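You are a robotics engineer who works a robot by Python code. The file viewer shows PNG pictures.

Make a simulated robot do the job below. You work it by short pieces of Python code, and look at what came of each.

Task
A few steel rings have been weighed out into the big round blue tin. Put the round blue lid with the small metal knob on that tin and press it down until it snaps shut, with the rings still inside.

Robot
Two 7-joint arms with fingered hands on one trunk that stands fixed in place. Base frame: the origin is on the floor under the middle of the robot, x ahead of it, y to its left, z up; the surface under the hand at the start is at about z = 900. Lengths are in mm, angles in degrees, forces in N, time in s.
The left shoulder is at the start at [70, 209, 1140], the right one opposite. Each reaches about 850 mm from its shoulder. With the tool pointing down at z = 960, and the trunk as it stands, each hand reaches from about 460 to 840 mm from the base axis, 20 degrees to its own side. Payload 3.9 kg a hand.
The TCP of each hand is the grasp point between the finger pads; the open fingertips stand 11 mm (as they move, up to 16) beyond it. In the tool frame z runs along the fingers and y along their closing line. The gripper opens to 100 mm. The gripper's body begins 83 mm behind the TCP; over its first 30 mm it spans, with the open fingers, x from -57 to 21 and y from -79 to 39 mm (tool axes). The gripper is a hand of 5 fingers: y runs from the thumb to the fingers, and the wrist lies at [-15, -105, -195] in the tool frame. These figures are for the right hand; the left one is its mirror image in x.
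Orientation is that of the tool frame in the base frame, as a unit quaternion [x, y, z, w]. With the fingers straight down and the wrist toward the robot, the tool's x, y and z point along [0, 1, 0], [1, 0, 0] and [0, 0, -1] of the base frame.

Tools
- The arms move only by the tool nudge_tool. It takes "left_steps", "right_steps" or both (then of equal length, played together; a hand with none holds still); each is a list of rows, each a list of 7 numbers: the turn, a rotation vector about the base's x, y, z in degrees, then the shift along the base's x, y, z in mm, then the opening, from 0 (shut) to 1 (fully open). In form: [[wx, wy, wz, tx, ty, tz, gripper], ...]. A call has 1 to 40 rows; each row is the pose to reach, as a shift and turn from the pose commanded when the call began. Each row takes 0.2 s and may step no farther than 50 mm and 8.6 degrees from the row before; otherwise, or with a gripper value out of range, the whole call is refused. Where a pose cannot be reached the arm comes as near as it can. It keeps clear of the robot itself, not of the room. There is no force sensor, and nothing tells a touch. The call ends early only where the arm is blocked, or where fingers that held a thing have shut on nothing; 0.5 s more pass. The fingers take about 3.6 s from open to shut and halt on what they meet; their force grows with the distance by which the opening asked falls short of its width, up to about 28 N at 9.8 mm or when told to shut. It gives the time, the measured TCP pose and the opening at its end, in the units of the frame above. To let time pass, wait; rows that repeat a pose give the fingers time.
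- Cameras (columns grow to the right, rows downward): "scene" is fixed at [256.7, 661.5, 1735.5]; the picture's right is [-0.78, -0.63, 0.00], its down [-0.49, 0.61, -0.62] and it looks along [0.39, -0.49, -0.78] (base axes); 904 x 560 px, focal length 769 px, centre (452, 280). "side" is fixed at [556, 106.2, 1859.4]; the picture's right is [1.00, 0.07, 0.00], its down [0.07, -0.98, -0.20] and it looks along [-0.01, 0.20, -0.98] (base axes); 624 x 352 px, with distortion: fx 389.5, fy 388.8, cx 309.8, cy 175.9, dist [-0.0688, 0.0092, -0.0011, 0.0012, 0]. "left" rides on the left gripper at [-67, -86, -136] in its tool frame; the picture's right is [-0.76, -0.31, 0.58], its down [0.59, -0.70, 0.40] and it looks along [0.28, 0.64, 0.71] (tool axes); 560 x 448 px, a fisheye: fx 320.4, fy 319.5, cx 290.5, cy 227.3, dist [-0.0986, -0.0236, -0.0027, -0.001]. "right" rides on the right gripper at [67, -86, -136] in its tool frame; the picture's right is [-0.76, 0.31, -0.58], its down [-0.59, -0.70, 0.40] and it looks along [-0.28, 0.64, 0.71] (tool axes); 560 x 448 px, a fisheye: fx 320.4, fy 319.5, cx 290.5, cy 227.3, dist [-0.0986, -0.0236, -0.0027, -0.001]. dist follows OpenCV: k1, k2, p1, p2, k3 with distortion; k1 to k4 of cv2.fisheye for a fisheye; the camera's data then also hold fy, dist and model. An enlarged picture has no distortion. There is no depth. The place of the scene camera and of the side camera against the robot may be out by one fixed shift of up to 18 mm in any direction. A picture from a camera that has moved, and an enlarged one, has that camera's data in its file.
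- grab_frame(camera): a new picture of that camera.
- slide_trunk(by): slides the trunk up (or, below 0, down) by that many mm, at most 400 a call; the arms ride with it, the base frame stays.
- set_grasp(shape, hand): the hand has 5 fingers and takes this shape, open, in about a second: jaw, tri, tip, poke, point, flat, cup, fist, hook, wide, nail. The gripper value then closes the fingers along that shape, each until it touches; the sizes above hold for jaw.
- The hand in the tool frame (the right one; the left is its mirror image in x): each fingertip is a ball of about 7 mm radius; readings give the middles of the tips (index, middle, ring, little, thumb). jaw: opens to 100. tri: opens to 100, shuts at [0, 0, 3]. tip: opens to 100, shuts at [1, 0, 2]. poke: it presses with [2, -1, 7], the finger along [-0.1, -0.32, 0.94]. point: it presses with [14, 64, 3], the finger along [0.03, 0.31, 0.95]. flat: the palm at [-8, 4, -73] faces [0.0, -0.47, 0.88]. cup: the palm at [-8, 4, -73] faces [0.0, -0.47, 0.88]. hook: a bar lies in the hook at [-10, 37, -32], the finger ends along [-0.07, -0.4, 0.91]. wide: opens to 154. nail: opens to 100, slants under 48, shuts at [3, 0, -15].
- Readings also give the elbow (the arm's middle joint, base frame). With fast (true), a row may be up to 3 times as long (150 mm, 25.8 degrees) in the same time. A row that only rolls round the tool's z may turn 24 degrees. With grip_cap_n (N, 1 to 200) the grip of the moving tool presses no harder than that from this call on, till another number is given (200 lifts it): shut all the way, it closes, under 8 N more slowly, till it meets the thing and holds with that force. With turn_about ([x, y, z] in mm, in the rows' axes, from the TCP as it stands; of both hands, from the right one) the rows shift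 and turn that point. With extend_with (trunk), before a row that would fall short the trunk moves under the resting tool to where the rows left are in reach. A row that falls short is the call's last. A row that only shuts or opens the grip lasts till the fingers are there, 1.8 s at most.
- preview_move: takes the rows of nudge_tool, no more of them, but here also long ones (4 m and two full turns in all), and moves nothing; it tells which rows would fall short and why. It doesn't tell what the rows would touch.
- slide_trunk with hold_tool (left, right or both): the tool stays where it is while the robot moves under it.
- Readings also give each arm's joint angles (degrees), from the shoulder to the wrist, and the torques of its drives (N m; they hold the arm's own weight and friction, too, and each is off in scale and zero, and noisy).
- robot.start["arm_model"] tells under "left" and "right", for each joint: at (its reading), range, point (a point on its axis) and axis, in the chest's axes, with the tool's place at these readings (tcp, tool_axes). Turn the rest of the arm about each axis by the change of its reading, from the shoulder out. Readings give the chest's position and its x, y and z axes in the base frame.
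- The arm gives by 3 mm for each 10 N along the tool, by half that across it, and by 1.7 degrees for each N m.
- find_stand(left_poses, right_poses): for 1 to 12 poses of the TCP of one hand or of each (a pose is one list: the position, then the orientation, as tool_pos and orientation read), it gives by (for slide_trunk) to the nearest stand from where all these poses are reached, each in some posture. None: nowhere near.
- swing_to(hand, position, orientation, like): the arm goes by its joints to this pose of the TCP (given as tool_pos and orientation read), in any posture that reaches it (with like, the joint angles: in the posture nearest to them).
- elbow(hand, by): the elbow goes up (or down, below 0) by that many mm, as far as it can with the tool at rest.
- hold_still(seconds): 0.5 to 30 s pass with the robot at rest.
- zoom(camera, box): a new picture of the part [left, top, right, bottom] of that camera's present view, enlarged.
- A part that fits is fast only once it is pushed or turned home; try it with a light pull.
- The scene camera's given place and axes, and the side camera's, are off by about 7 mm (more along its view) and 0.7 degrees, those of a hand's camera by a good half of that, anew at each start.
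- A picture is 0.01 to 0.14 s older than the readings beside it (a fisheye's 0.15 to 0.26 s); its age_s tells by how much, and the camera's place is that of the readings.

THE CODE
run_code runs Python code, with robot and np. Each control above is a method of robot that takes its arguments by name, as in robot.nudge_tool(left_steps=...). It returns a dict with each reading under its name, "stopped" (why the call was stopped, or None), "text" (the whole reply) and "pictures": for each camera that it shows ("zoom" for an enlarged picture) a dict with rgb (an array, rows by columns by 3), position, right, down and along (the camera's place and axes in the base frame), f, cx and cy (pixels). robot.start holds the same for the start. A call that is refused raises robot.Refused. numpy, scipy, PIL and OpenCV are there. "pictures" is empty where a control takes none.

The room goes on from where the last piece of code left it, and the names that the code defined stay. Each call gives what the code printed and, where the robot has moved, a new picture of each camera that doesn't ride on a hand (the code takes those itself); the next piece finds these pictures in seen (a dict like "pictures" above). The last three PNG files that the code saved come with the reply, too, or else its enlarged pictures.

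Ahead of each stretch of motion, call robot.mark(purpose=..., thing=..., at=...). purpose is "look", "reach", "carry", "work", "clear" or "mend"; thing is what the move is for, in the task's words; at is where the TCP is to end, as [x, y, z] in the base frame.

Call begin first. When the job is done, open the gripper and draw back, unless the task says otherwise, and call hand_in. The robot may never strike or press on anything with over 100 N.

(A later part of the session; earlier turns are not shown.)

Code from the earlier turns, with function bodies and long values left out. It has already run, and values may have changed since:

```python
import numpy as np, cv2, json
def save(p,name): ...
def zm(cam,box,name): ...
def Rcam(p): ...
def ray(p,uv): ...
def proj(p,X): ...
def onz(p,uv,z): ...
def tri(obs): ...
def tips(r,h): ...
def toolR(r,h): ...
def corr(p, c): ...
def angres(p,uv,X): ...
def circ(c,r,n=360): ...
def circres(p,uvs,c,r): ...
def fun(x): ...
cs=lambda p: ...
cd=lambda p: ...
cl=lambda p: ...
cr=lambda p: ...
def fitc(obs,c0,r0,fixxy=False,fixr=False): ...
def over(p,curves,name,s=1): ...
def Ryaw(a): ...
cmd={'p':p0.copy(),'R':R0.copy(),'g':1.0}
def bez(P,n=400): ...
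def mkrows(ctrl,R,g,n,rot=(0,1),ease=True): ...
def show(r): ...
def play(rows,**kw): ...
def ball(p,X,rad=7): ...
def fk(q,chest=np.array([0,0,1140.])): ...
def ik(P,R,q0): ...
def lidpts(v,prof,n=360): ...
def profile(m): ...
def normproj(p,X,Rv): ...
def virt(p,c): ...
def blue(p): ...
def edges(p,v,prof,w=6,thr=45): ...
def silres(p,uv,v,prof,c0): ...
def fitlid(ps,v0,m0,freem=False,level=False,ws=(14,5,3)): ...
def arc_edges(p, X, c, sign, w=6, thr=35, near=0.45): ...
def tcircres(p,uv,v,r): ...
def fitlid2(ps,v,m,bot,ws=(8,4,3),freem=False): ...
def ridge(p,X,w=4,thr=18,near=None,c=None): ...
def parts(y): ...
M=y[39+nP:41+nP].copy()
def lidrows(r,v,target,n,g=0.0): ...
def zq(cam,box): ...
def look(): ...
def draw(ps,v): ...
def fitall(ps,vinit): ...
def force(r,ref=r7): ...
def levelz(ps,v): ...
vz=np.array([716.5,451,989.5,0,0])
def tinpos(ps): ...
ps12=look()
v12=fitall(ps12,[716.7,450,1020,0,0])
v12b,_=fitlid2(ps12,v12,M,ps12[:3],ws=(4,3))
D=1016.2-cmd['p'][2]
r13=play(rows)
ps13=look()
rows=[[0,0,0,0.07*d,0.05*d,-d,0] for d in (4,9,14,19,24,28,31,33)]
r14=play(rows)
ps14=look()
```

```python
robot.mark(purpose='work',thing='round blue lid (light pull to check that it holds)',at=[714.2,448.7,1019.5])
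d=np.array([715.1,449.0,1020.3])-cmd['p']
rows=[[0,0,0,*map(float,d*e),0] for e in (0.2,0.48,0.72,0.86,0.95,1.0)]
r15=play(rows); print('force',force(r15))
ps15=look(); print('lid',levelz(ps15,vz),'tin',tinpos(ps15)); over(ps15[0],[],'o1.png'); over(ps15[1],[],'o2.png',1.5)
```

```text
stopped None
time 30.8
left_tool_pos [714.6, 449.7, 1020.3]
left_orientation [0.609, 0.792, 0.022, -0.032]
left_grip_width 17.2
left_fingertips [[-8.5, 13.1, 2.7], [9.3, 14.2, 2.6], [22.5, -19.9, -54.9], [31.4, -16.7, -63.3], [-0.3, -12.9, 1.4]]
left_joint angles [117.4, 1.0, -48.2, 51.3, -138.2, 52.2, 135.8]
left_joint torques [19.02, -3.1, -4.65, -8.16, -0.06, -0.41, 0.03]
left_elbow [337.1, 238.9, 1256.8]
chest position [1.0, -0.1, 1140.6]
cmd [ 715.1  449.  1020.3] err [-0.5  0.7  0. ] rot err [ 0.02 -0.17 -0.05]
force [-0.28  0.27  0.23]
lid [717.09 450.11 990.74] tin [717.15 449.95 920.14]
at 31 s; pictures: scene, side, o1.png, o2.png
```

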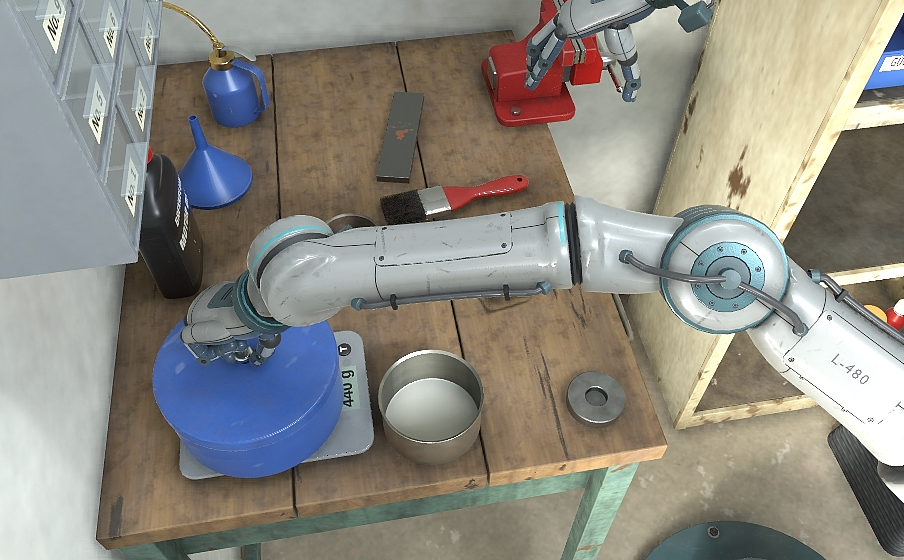

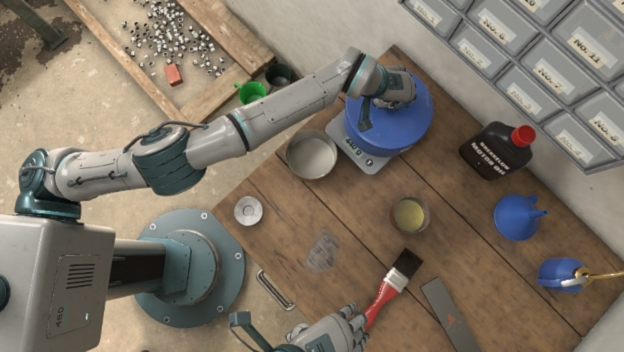

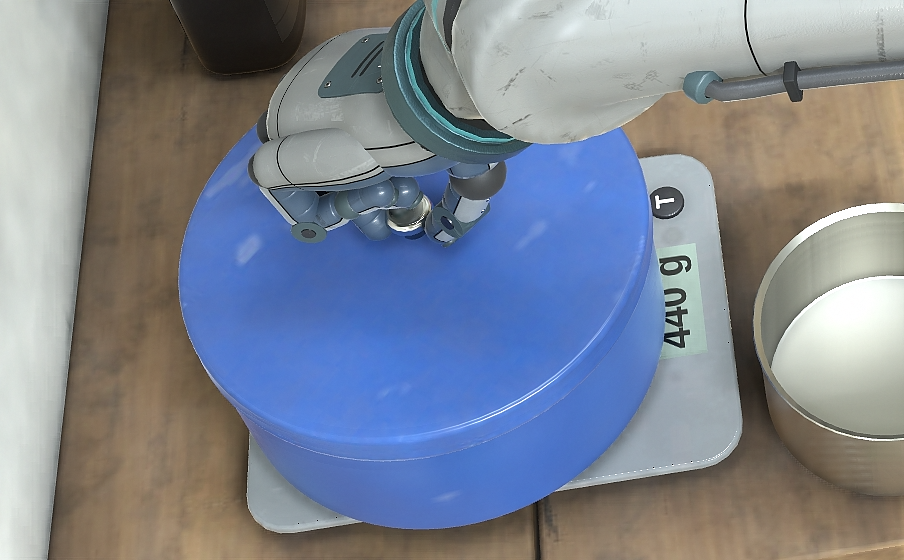

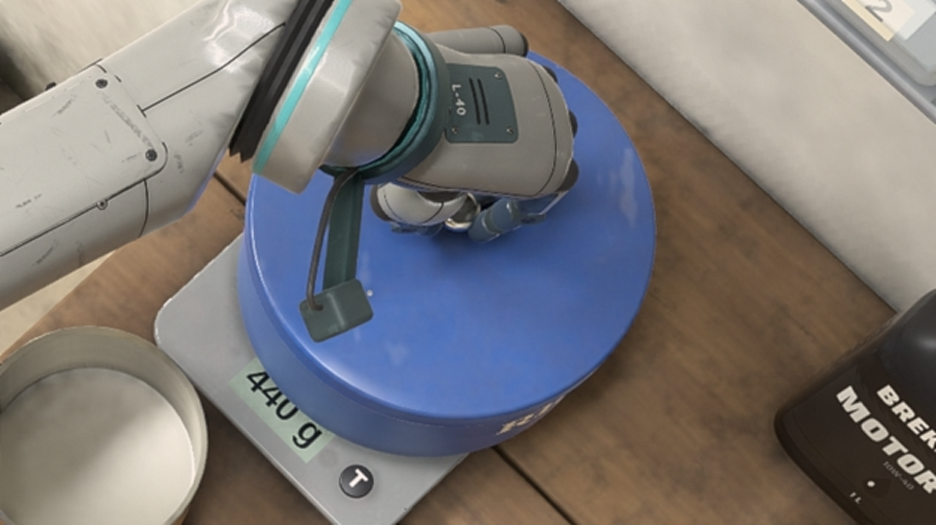

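```python
rows=[[0,0,0,0,0,1.3,0],[0,0,0,0,0,2.5,0]]
r16=play(rows); print('force',force(r16))
ps16=look(); print('lid',levelz(ps16,vz),'tin',tinpos(ps16)); over(ps16[0],[],'o1.png'); over(ps16[1],[],'o2.png',1.5)
```

```text
stopped None
time 31.7
left_tool_pos [713.7, 449.7, 1022.9]
left_orientation [0.609, 0.792, 0.021, -0.033]
left_grip_width 17.3
left_fingertips [[-8.5, 13.1, 2.7], [8.5, 13.4, 3.9], [22.5, -19.9, -54.9], [31.4, -16.7, -63.3], [-0.3, -12.9, 1.4]]
left_joint angles [117.6, 1.0, -48.4, 51.3, -138.3, 52.5, 135.9]
left_joint torques [19.09, -2.35, -4.39, -7.81, 0.04, -0.52, -0.03]
left_elbow [334.1, 238.5, 1254.4]
chest position [1.4, -0.0, 1140.6]
cmd [ 715.1  449.  1022.8] err [-1.4  0.7  0.1] rot err [ 0.   -0.01 -0.04]
force [-0.01 -0.3   0.46]
lid [716.92 449.81 992.58] tin [717.15 449.96 920.17]
at 32 s; pictures: scene, side, o1.png, o2.png
```

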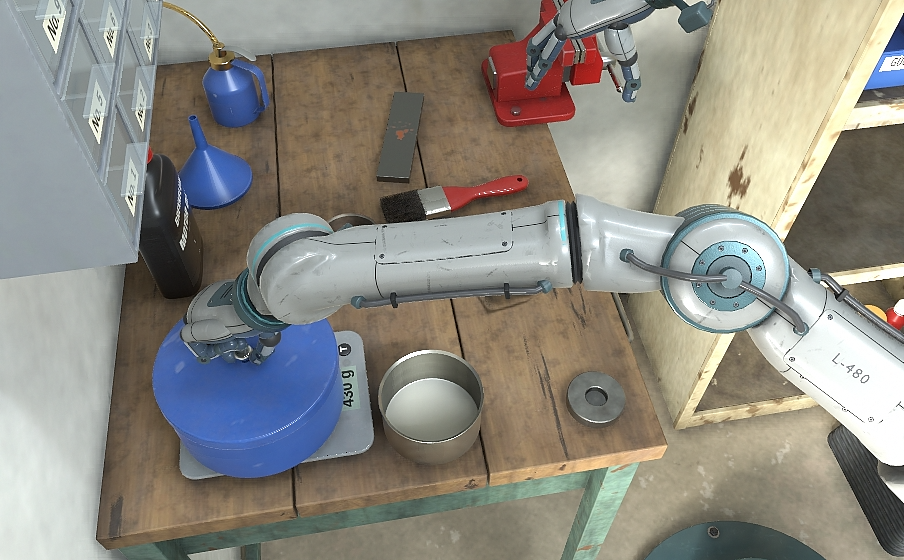

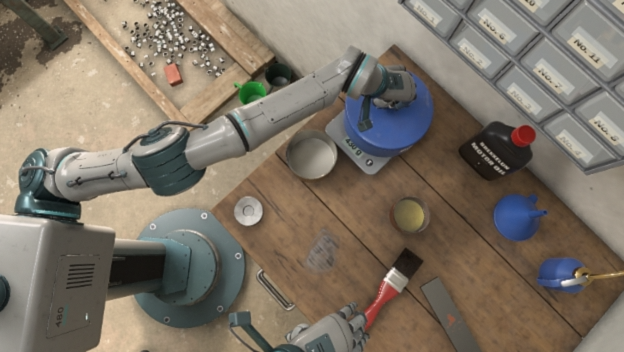

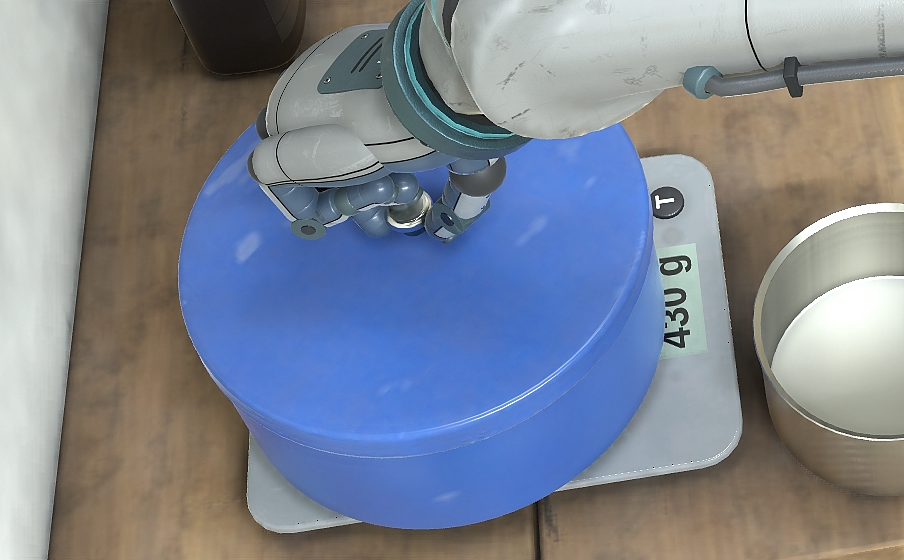

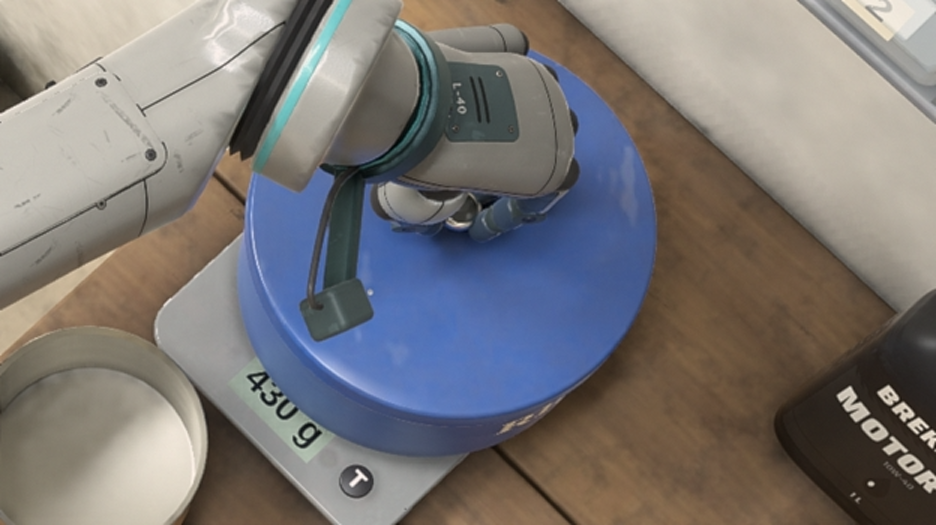

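```python
robot.mark(purpose='mend',thing='round blue lid (lift clear to press it home again)',at=[714.3,449.0,1049.0])
rows=[[0,0,0,0,0,d,0] for d in (3,9,17,24,27)]
r17=play(rows)
ps17=look(); v17=fitall(ps17,[717,450,1020,0,0]); v17,_=fitlid2(ps17[:2],v17,M,ps17[:2],ws=(4,3)); tn=tinpos(ps17); print('tin',tn)
off=tn[:2]-v17[:2]; print('offset',off)
if np.linalg.norm(off)<1.5 and np.abs(v17[3:]).max()<1.5:
    robot.mark(purpose='work',thing='round blue lid on the big round blue tin (press home)',at=[714.0,449.0,1018.0])
    d=np.array([715.4,449.1,1016.2])-cmd['p']
    rows=[[0,0,0,float(d[0]*min(1,3*e)),float(d[1]*min(1,3*e)),float(d[2]*e),0] for e in (0.12,0.3,0.45,0.58,0.72,0.87,1.0)]
    r18=play(rows); print('force',force(r18))
    ps18=look(); print('lid',levelz(ps18,vz),'tin',tinpos(ps18)); over(ps18[0],[],'o1.png')
    BOX=[140,345,200,400]; e18=zq('scene',BOX); save(e18,'o2.png'); kb18=zq('scene',[215,335,285,380])
```

```text
stopped None
time 33.2
left_tool_pos [714.6, 450.4, 1049.5]
left_orientation [0.609, 0.792, 0.021, -0.033]
left_grip_width 17.3
left_fingertips [[-8.5, 13.1, 2.7], [8.5, 13.4, 3.9], [22.5, -19.9, -54.9], [31.4, -16.7, -63.3], [-0.3, -12.9, 1.4]]
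left_joint angles [118.5, 1.1, -50.6, 48.8, -140.0, 56.7, 136.3]
left_joint torques [19.1, -2.39, -4.26, -7.77, 0.14, -0.62, -0.05]
left_elbow [333.4, 237.7, 1259.4]
chest position [1.2, -0.0, 1140.6]
cmd [ 715.1  449.  1049.8] err [-0.5  1.4 -0.3] rot err [ 0.   -0.01 -0.04]
pose [ 716.47  450.57 1019.17    0.18    0.67] m [99.86 16.46] n [65] med [-0.01] mad [0.16]
pose [ 716.74  450.53 1019.14    0.63    0.52] m [99.86 16.46] n [44, 59, 66] med [0.21, 0.22, -0.06] mad [0.22, 0.34, 0.2]
pose [ 716.61  450.32 1020.33    0.32    0.64] m [99.86 16.46] n [45, 59, 58, 32] med [0.01, 0.09, -0.02, 0.13] mad [0.09, 0.28, 0.07, 0.27]
tin [717.14 449.97 920.19]
offset [ 0.52 -0.35]
stopped None
time 34.9
left_tool_pos [713.5, 449.5, 1020.2]
left_orientation [0.608, 0.793, 0.022, -0.031]
left_grip_width 17.8
left_fingertips [[-8.5, 13.1, 2.7], [8.5, 13.4, 3.9], [22.5, -19.9, -54.9], [31.4, -16.7, -63.3], [0.0, -12.8, 0.6]]
left_joint angles [116.9, 0.7, -49.1, 51.4, -136.6, 52.2, 135.3]
left_joint torques [15.98, -1.85, -3.09, -6.39, -0.11, -0.09, -0.16]
left_elbow [337.8, 234.9, 1252.4]
chest position [-1.7, -0.1, 1140.9]
cmd [ 715.4  449.1 1016.2] err [-1.9  0.4  4. ] rot err [-0.04 -0.27  0.11]
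force [-0.19 -0.01  5.38]
lid [716.82 450.07 989.74] tin [717.15 449.97 920.17]
at 35 s; pictures: scene, side, o1.png, o2.png
```

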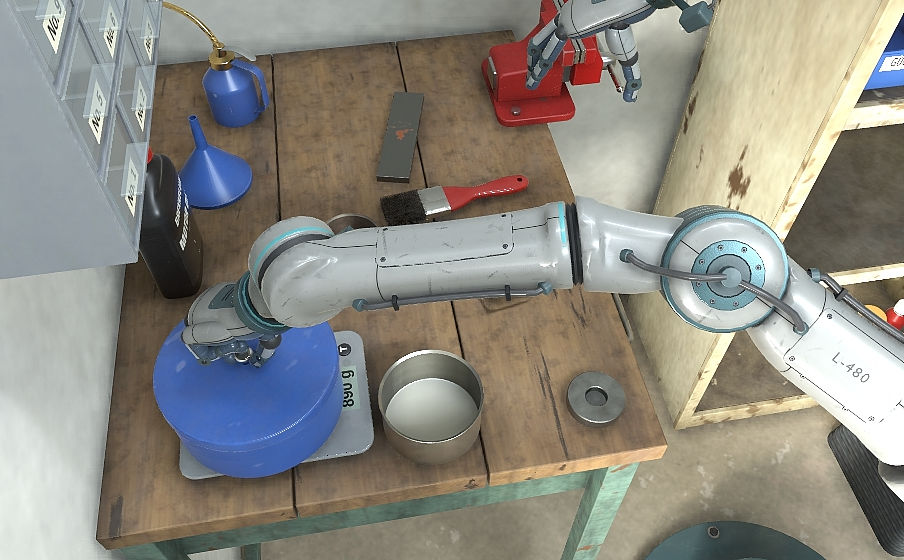

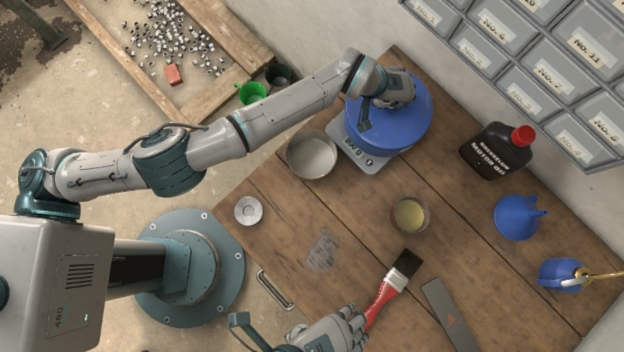

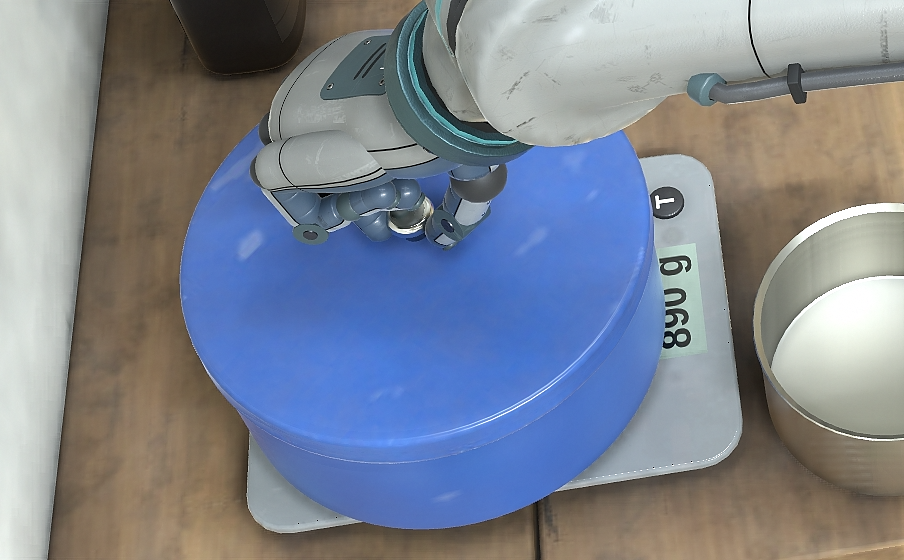

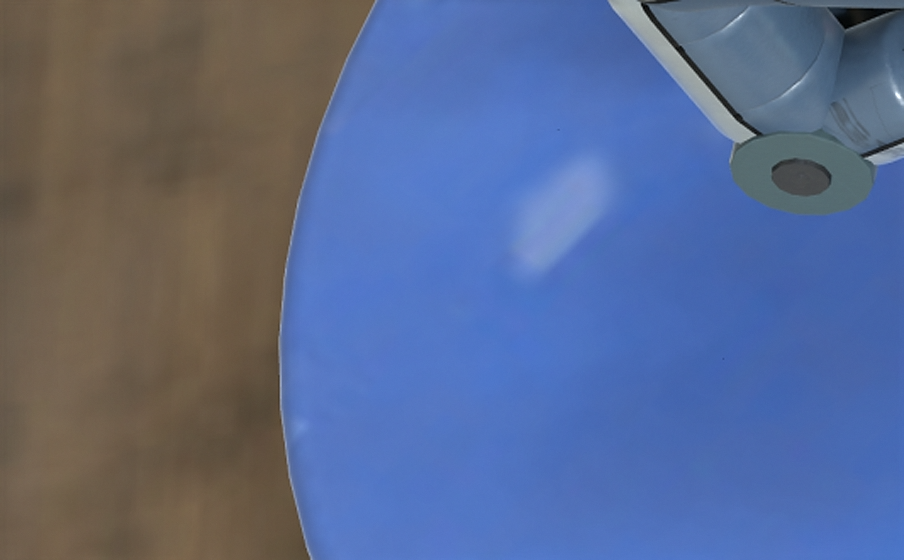

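```python
rows=[[0,0,0,0.07*d,0.05*d,-d,0] for d in (4,9,14,18,21,22)]
r19=play(rows); print('force',force(r19))
ps19=look(); print('lid',levelz(ps19,vz),'tin',tinpos(ps19)); over(ps19[0],[],'o1.png')
d=np.array([715.4,449.1,1016.2])-cmd['p']
rows=[[0,0,0,*map(float,d*e),0] for e in (0.1,0.35,0.62,0.83,0.95,1.0)]
r20=play(rows); print('force',force(r20))
ps20=look(); print('lid',levelz(ps20,vz),'tin',tinpos(ps20)); over(ps20[0],[],'o2.png')
e20=zq('scene',BOX); save(e20,'o3.png')
```

```text
stopped None
time 36.2
left_tool_pos [712.9, 449.6, 1018.3]
left_orientation [0.609, 0.793, 0.029, -0.027]
left_grip_width 18.8
left_fingertips [[-8.5, 13.1, 2.7], [8.5, 13.4, 3.9], [22.5, -19.9, -54.9], [31.4, -16.7, -63.3], [0.0, -12.8, 0.6]]
left_joint angles [116.8, 1.6, -47.3, 51.1, -137.5, 50.1, 136.0]
left_joint torques [-0.43, -1.32, 3.46, 2.49, -0.7, 1.63, -0.32]
left_elbow [334.7, 238.8, 1254.7]
chest position [-5.4, -1.2, 1139.8]
cmd [716.94 450.2  994.2 ] err [-4.04 -0.6  24.1 ] rot err [ 0.31 -1.12 -0.02]
force [ 1.41  4.16 30.63]
lid [717.03 450.09 988.52] tin [716.99 449.9  920.26]
stopped None
time 37.6
left_tool_pos [713.2, 449.7, 1018.6]
left_orientation [0.609, 0.793, 0.022, -0.032]
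left_grip_width 17.9
left_fingertips [[-8.5, 13.1, 2.7], [8.8, 13.6, 2.8], [22.5, -19.9, -54.9], [31.4, -16.7, -63.3], [0.0, -12.8, 0.6]]
left_joint angles [117.3, 1.1, -48.0, 51.5, -137.8, 51.7, 135.8]
left_joint torques [17.16, -3.7, -3.24, -7.15, 0.15, -0.13, 0.01]
left_elbow [332.2, 236.4, 1254.1]
chest position [0.3, 0.4, 1140.4]
cmd [ 715.4  449.1 1016.2] err [-2.2  0.6  2.4] rot err [ 0.02 -0.18  0.02]
force [0.08 2.12 3.21]
lid [717.04 449.95 988.71] tin [717.04 449.86 920.2 ]
at 38 s; pictures: scene, side, o1.png, o2.png, o3.png
```

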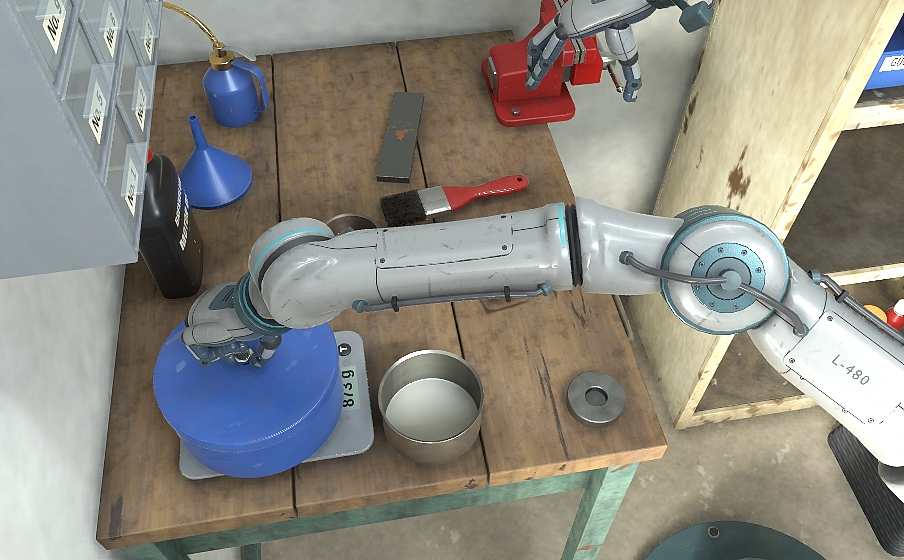

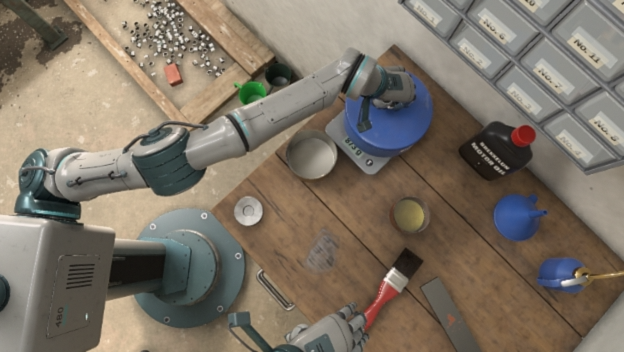

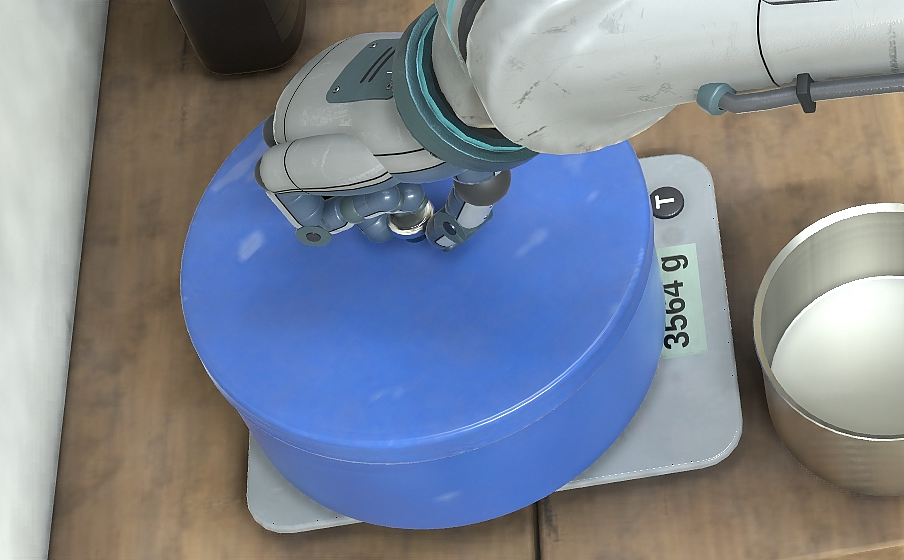

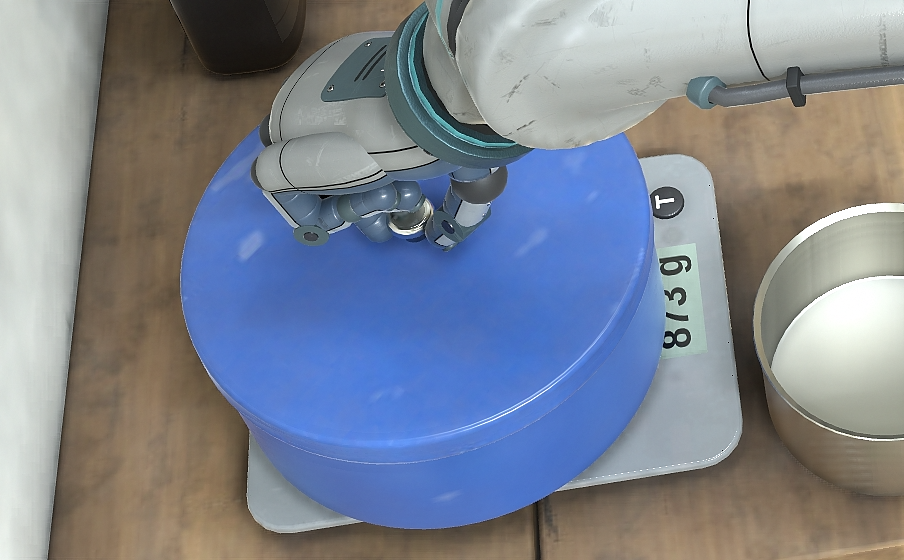

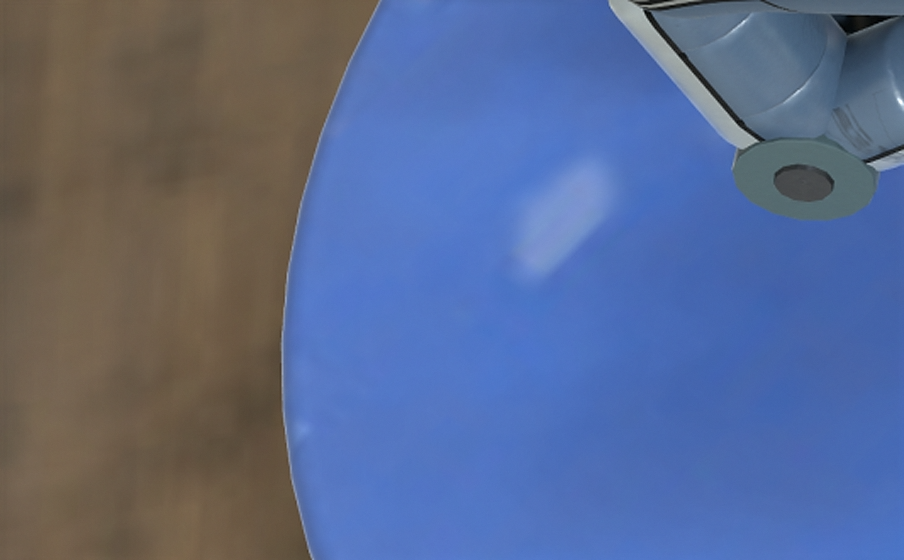

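```python
robot.mark(purpose='work',thing='round blue lid (light pull to check that it holds)',at=[713.8,449.6,1018.8])
rows=[[0,0,0,0,0,1.2,0],[0,0,0,0,0,1.9,0],[0,0,0,0,0,2.1,0]]
r21=play(rows); print('force',force(r21))
ps21=look(); print('lid',levelz(ps21,vz),'tin',tinpos(ps21)); over(ps21[0],[],'o1.png')
```

```text
stopped None
time 38.3
left_tool_pos [712.8, 449.4, 1018.7]
left_orientation [0.609, 0.792, 0.021, -0.031]
left_grip_width 17.4
left_fingertips [[-8.5, 13.1, 2.7], [9.9, 13.2, 5.0], [22.5, -19.9, -54.9], [31.4, -16.7, -63.3], [0.0, -12.8, 0.6]]
left_joint angles [117.5, 1.0, -48.0, 51.7, -137.8, 51.9, 135.6]
left_joint torques [18.49, -2.32, -4.09, -7.69, 0.01, -0.47, -0.07]
left_elbow [334.4, 236.1, 1257.5]
chest position [0.7, 0.6, 1140.5]
cmd [ 715.4  449.1 1018.3] err [-2.6  0.3  0.4] rot err [-0.14 -0.19 -0.05]
force [-0.62 -0.32  1.5 ]
lid [716.58 449.52 988.76] tin [716.8  449.35 919.95]
at 38 s; pictures: scene, side, o1.png
```

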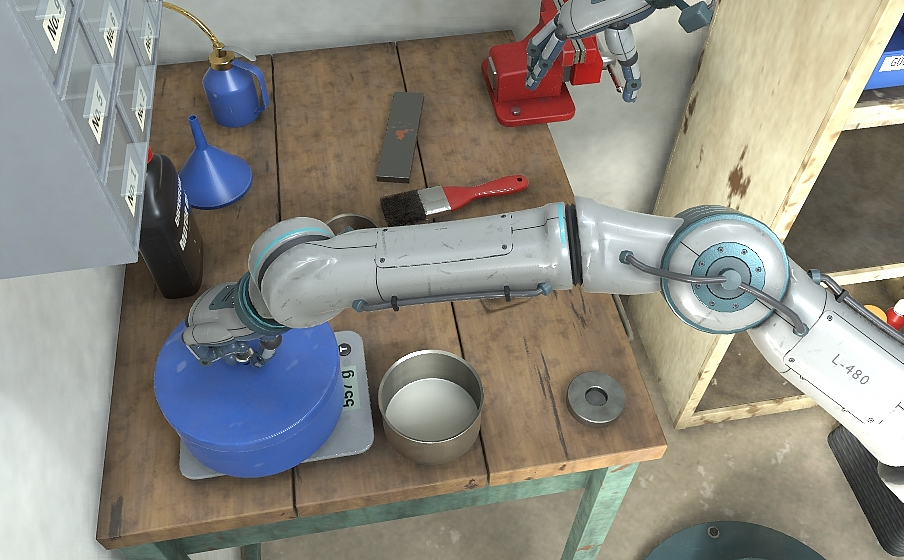

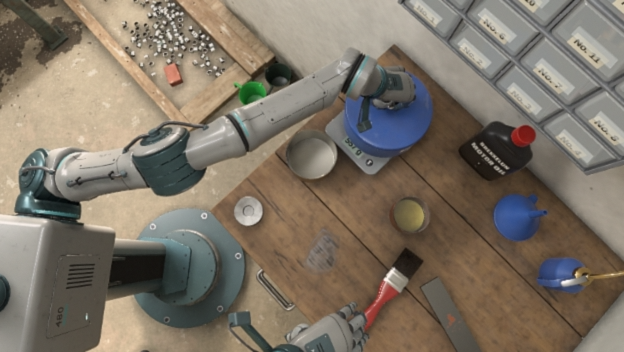

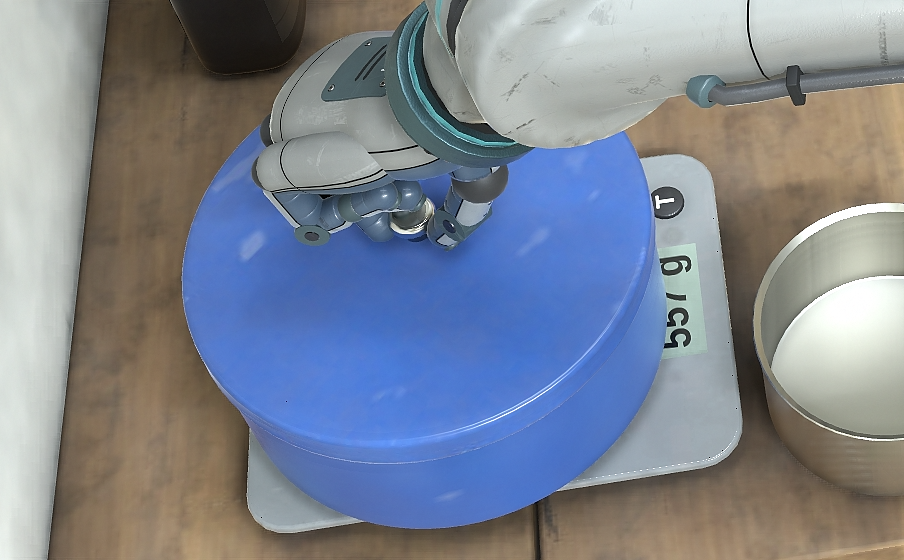

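```python
rows=[[0,0,0,0,0,0.8,0],[0,0,0,0,0,1.2,0]]
r22=play(rows); print('force',force(r22))
ps22=look(); print('lid',levelz(ps22,vz),'tin',tinpos(ps22)); over(ps22[0],[],'o1.png'); over(ps22[1],[],'o2.png',1.5)
```

```text
stopped None
time 38.8
left_tool_pos [712.7, 449.4, 1018.8]
left_orientation [0.609, 0.792, 0.021, -0.031]
left_grip_width 17.4
left_fingertips [[-8.5, 13.1, 2.7], [9.9, 13.2, 5.0], [22.5, -19.9, -54.9], [31.4, -16.7, -63.3], [0.0, -12.8, 0.6]]
left_joint angles [117.5, 1.0, -48.1, 51.7, -137.9, 51.9, 135.6]
left_joint torques [20.41, -2.78, -5.01, -8.04, -0.13, -0.54, -0.05]
left_elbow [334.4, 236.1, 1257.5]
chest position [0.8, 0.5, 1140.5]
cmd [ 715.4  449.1 1019.5] err [-2.7  0.3 -0.7] rot err [-0.14 -0.19 -0.05]
force [ 2.18  0.44 -2.09]
lid [716.58 449.52 988.78] tin [716.73 449.35 920.09]
at 39 s; pictures: scene, side, o1.png, o2.png
```

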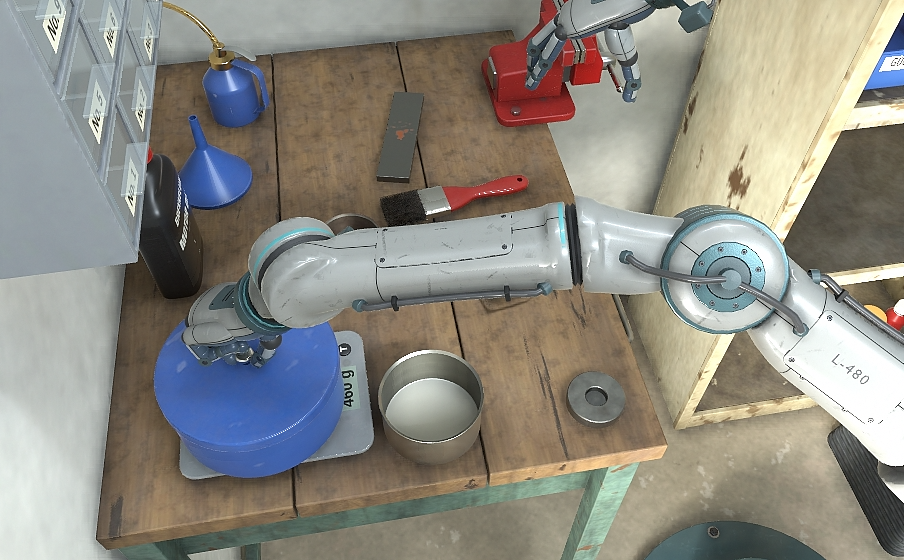

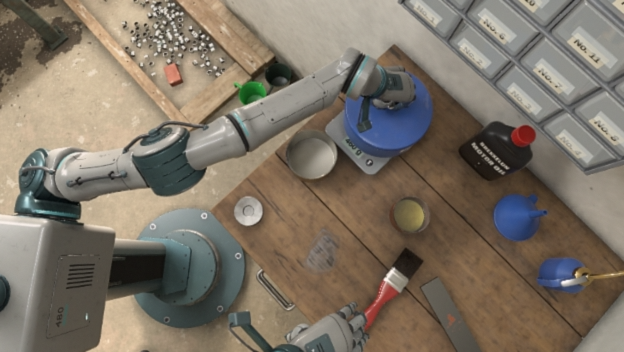

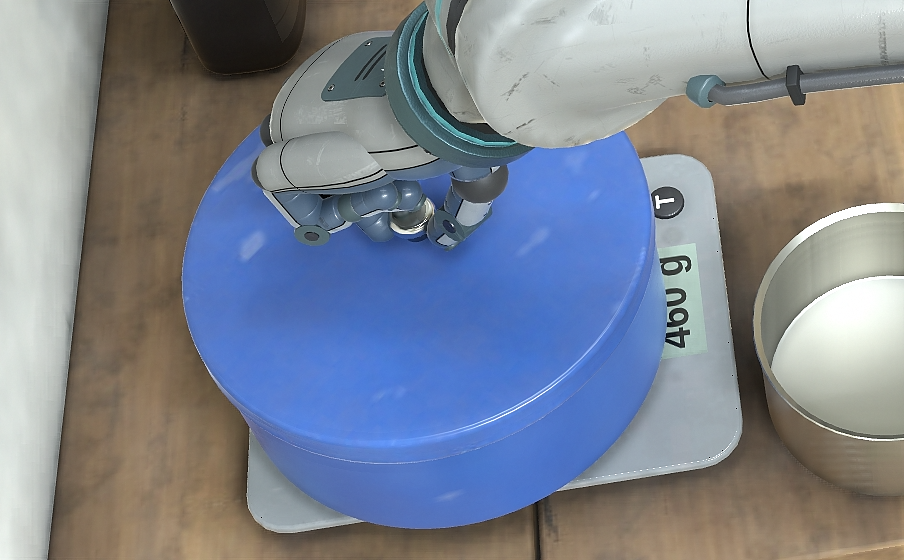

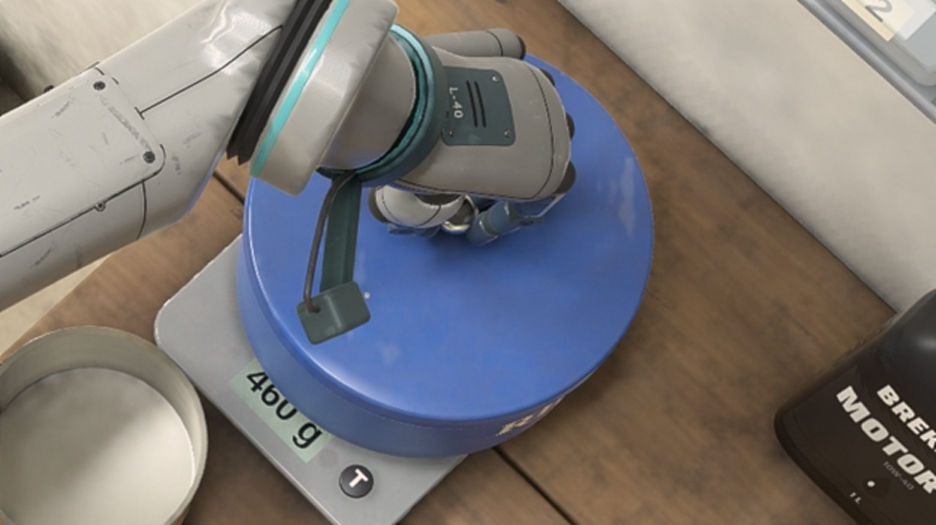

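```python
r23=robot.hold_still(seconds=0.5); show(r23); print('force',force(r23))
ps23=look(); print('lid',levelz(ps23,vz),'tin',tinpos(ps23)); over(ps23[0],[],'o1.png'); over(ps23[1],[],'o2.png',1.5)
```

```text
stopped None
time 39.3
left_tool_pos [712.9, 449.5, 1018.8]
left_orientation [0.61, 0.792, 0.02, -0.031]
left_grip_width 17.3
left_fingertips [[-8.5, 13.1, 2.7], [9.9, 13.2, 5.0], [22.5, -19.9, -54.9], [31.4, -16.7, -63.3], [0.0, -12.8, 0.6]]
left_joint angles [117.5, 1.0, -48.1, 51.7, -137.9, 52.0, 135.6]
left_joint torques [20.12, -2.88, -4.92, -8.47, 0.08, -0.73, -0.04]
left_elbow [334.4, 236.1, 1257.5]
chest position [0.0, 0.5, 1139.3]
force [-0.45 -0.29 -1.23]
lid [716.73 449.55 988.81] tin [716.81 449.44 920.2 ]
at 39 s; pictures: scene, side, o1.png, o2.png
```

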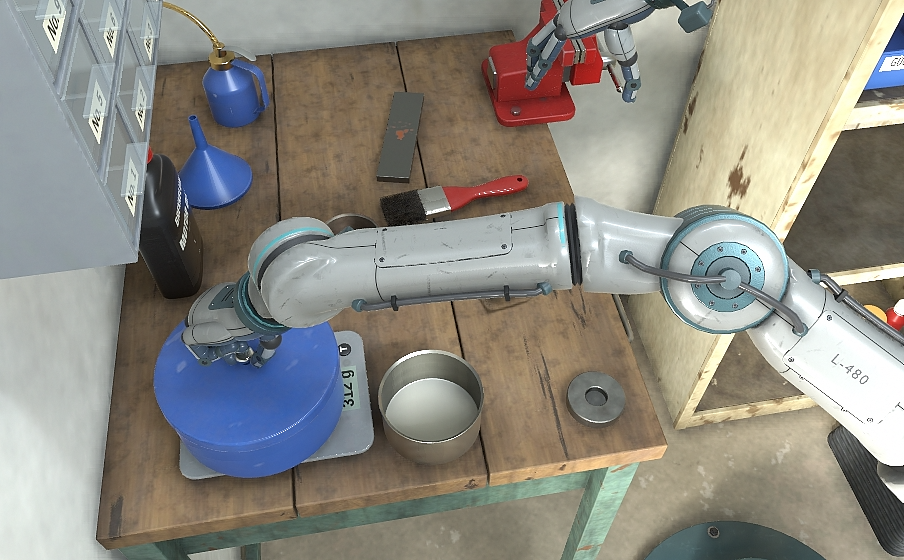

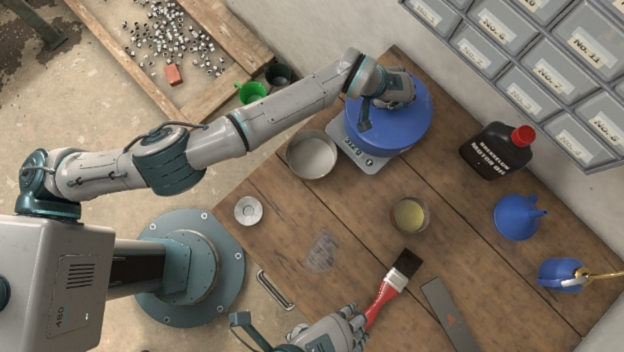

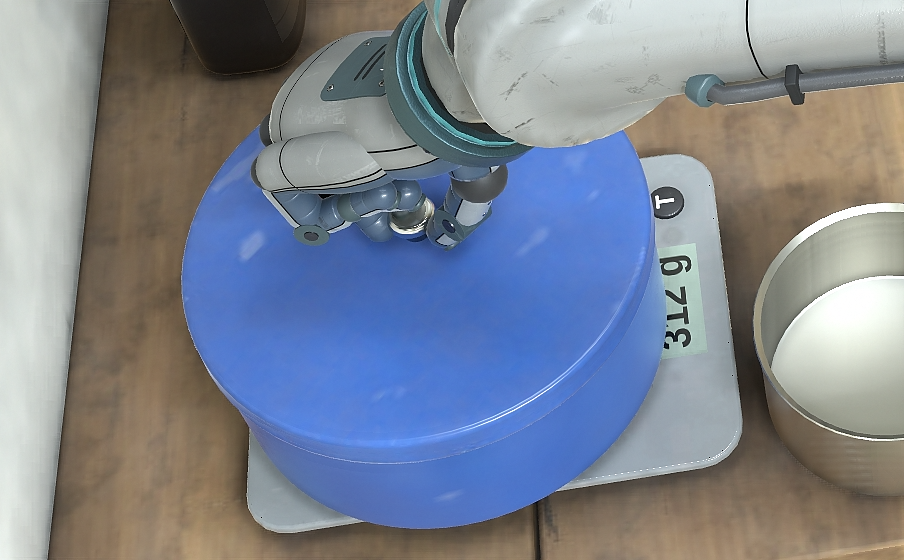

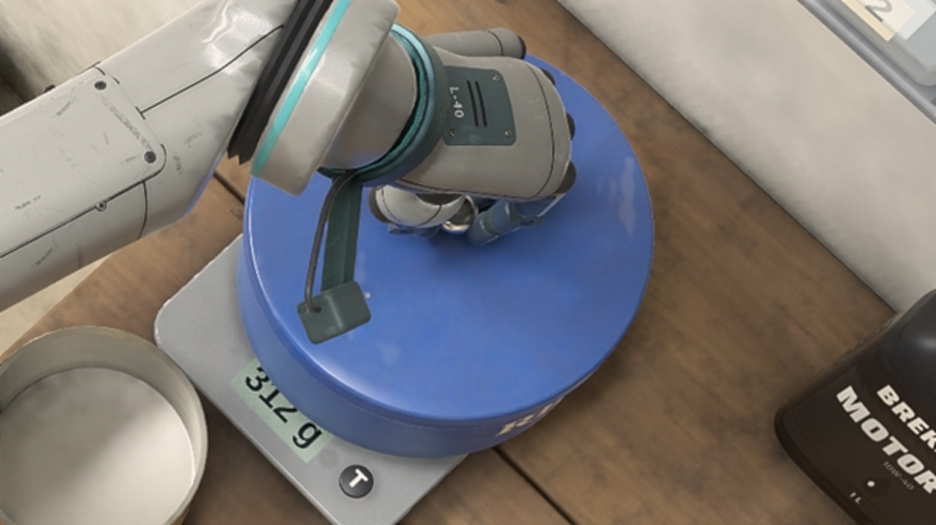

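```python
robot.mark(purpose='clear',thing='round blue lid with the small metal knob',at=[590.0,330.0,1090.0])
r24=play([[0,0,0,0,0,-1.2,0.14],[0,0,0,0,0,-1.2,0.45]])
if r24['left_grip_width']>36:
    s=cmd['p'].copy()
    rows=mkrows([[s[0],s[1],1075],[s[0]-15,s[1]-15,1085],[590,330,1090]],Ryaw(0),0.85,12,rot=(0.3,1))
    print(np.array(rows)[:6])
    r25=play(rows)
    ps25=look(); print('lid',levelz(ps25,vz),'tin',tinpos(ps25)); over(ps25[0],[],'o1.png'); over(ps25[1],[],'o2.png',1.5)
    e25=zq('scene',BOX); save(e25,'o3.png')
```

```text
stopped None
time 41.0
left_tool_pos [714.4, 448.6, 1019.0]
left_orientation [0.609, 0.793, 0.021, -0.032]
left_grip_width 48.3
left_fingertips [[-8.6, 32.1, 4.1], [8.9, 29.9, 2.7], [23.9, -17.6, -41.3], [33.1, -16.2, -50.1], [-0.2, -30.3, 2.2]]
left_joint angles [117.3, 1.0, -48.3, 51.4, -138.0, 52.1, 135.9]
left_joint torques [17.68, -2.48, -3.65, -6.79, -0.09, -0.34, -0.1]
left_elbow [334.5, 236.2, 1253.6]
chest position [-0.5, 0.1, 1139.3]
cmd [ 715.4  449.1 1018.3] err [-1.  -0.5  0.7] rot err [-0.07 -0.11  0.02]
[[ -0.    -0.    -0.    -0.02  -0.02   3.62   0.48]
 [ -0.    -0.    -0.    -0.42  -0.42  14.22   0.52]
 [ -0.    -0.    -0.    -2.93  -2.86  30.69   0.55]
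 [ -0.    -0.    -0.   -12.21 -11.81  48.15   0.58]
 [ -0.44  -0.1   -1.5  -28.9  -27.77  58.92   0.62]
 [ -1.25  -0.28  -4.26 -48.41 -46.31  64.48   0.65]]
stopped None
time 43.9
left_tool_pos [588.9, 330.6, 1090.0]
left_orientation [0.706, 0.708, 0.001, -0.001]
left_grip_width 85.0
left_fingertips [[-8.5, 48.3, 2.6], [8.9, 48.8, 3.2], [24.1, -15.7, -40.5], [33.3, -15.3, -48.7], [-0.1, -49.5, 3.1]]
left_joint angles [153.3, -13.9, -34.3, 97.4, -133.0, 50.0, 110.0]
left_joint torques [13.68, -1.67, -3.46, -8.11, 0.3, -0.25, -0.08]
left_elbow [221.5, 156.5, 1380.9]
chest position [-0.2, 0.3, 1139.3]
cmd [ 590.  330. 1090.] err [-1.1  0.6  0. ] rot err [ 0.16 -0.    0.16]
lid [716.93 449.49 988.85] tin [717.13 449.35 919.79]
at 44 s; pictures: scene, side, o1.png, o2.png, o3.png
```

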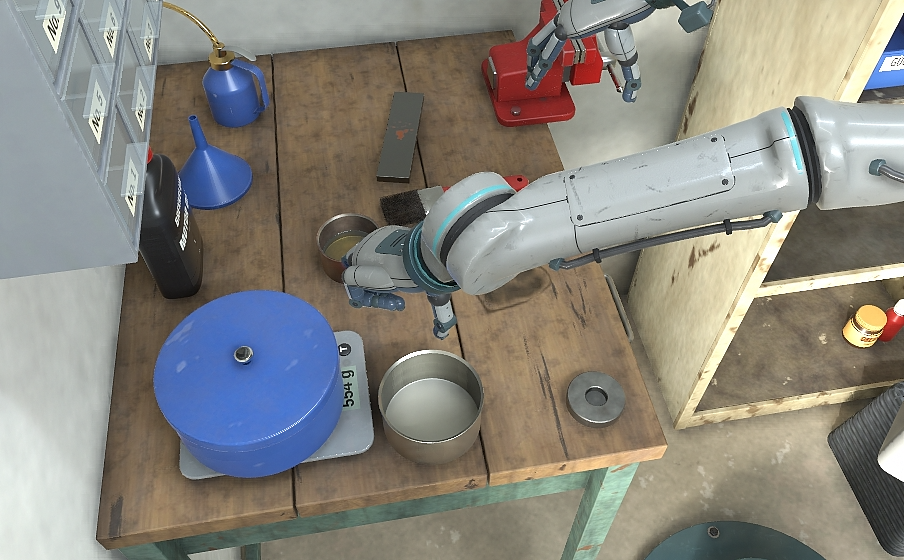

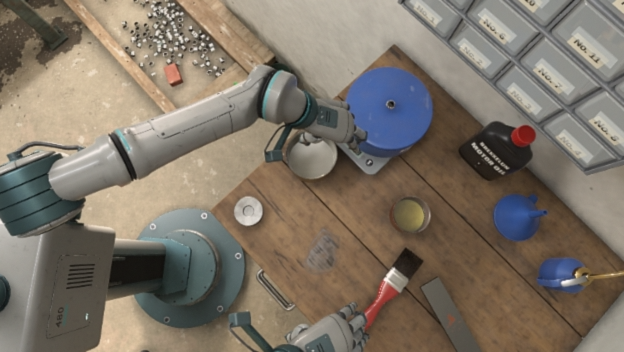

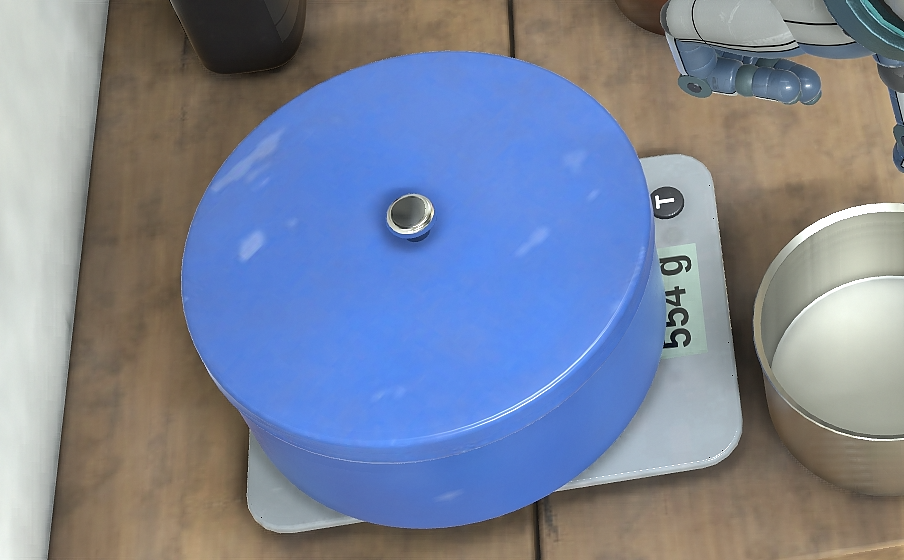

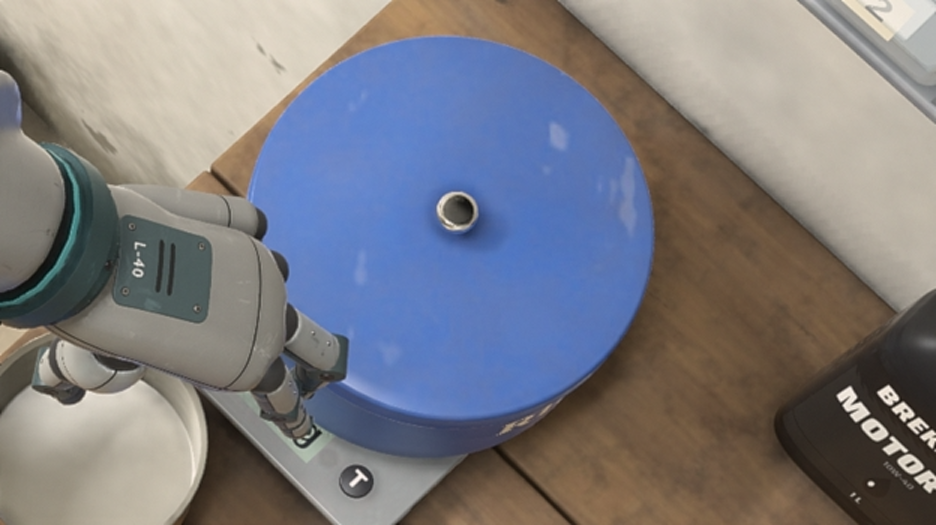

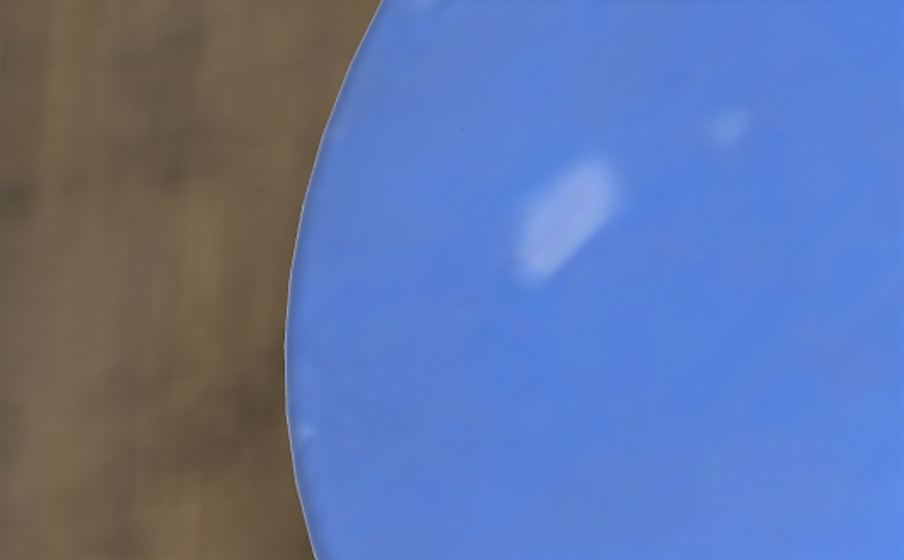

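Request:
hand_in()

```text
Handed in.
```

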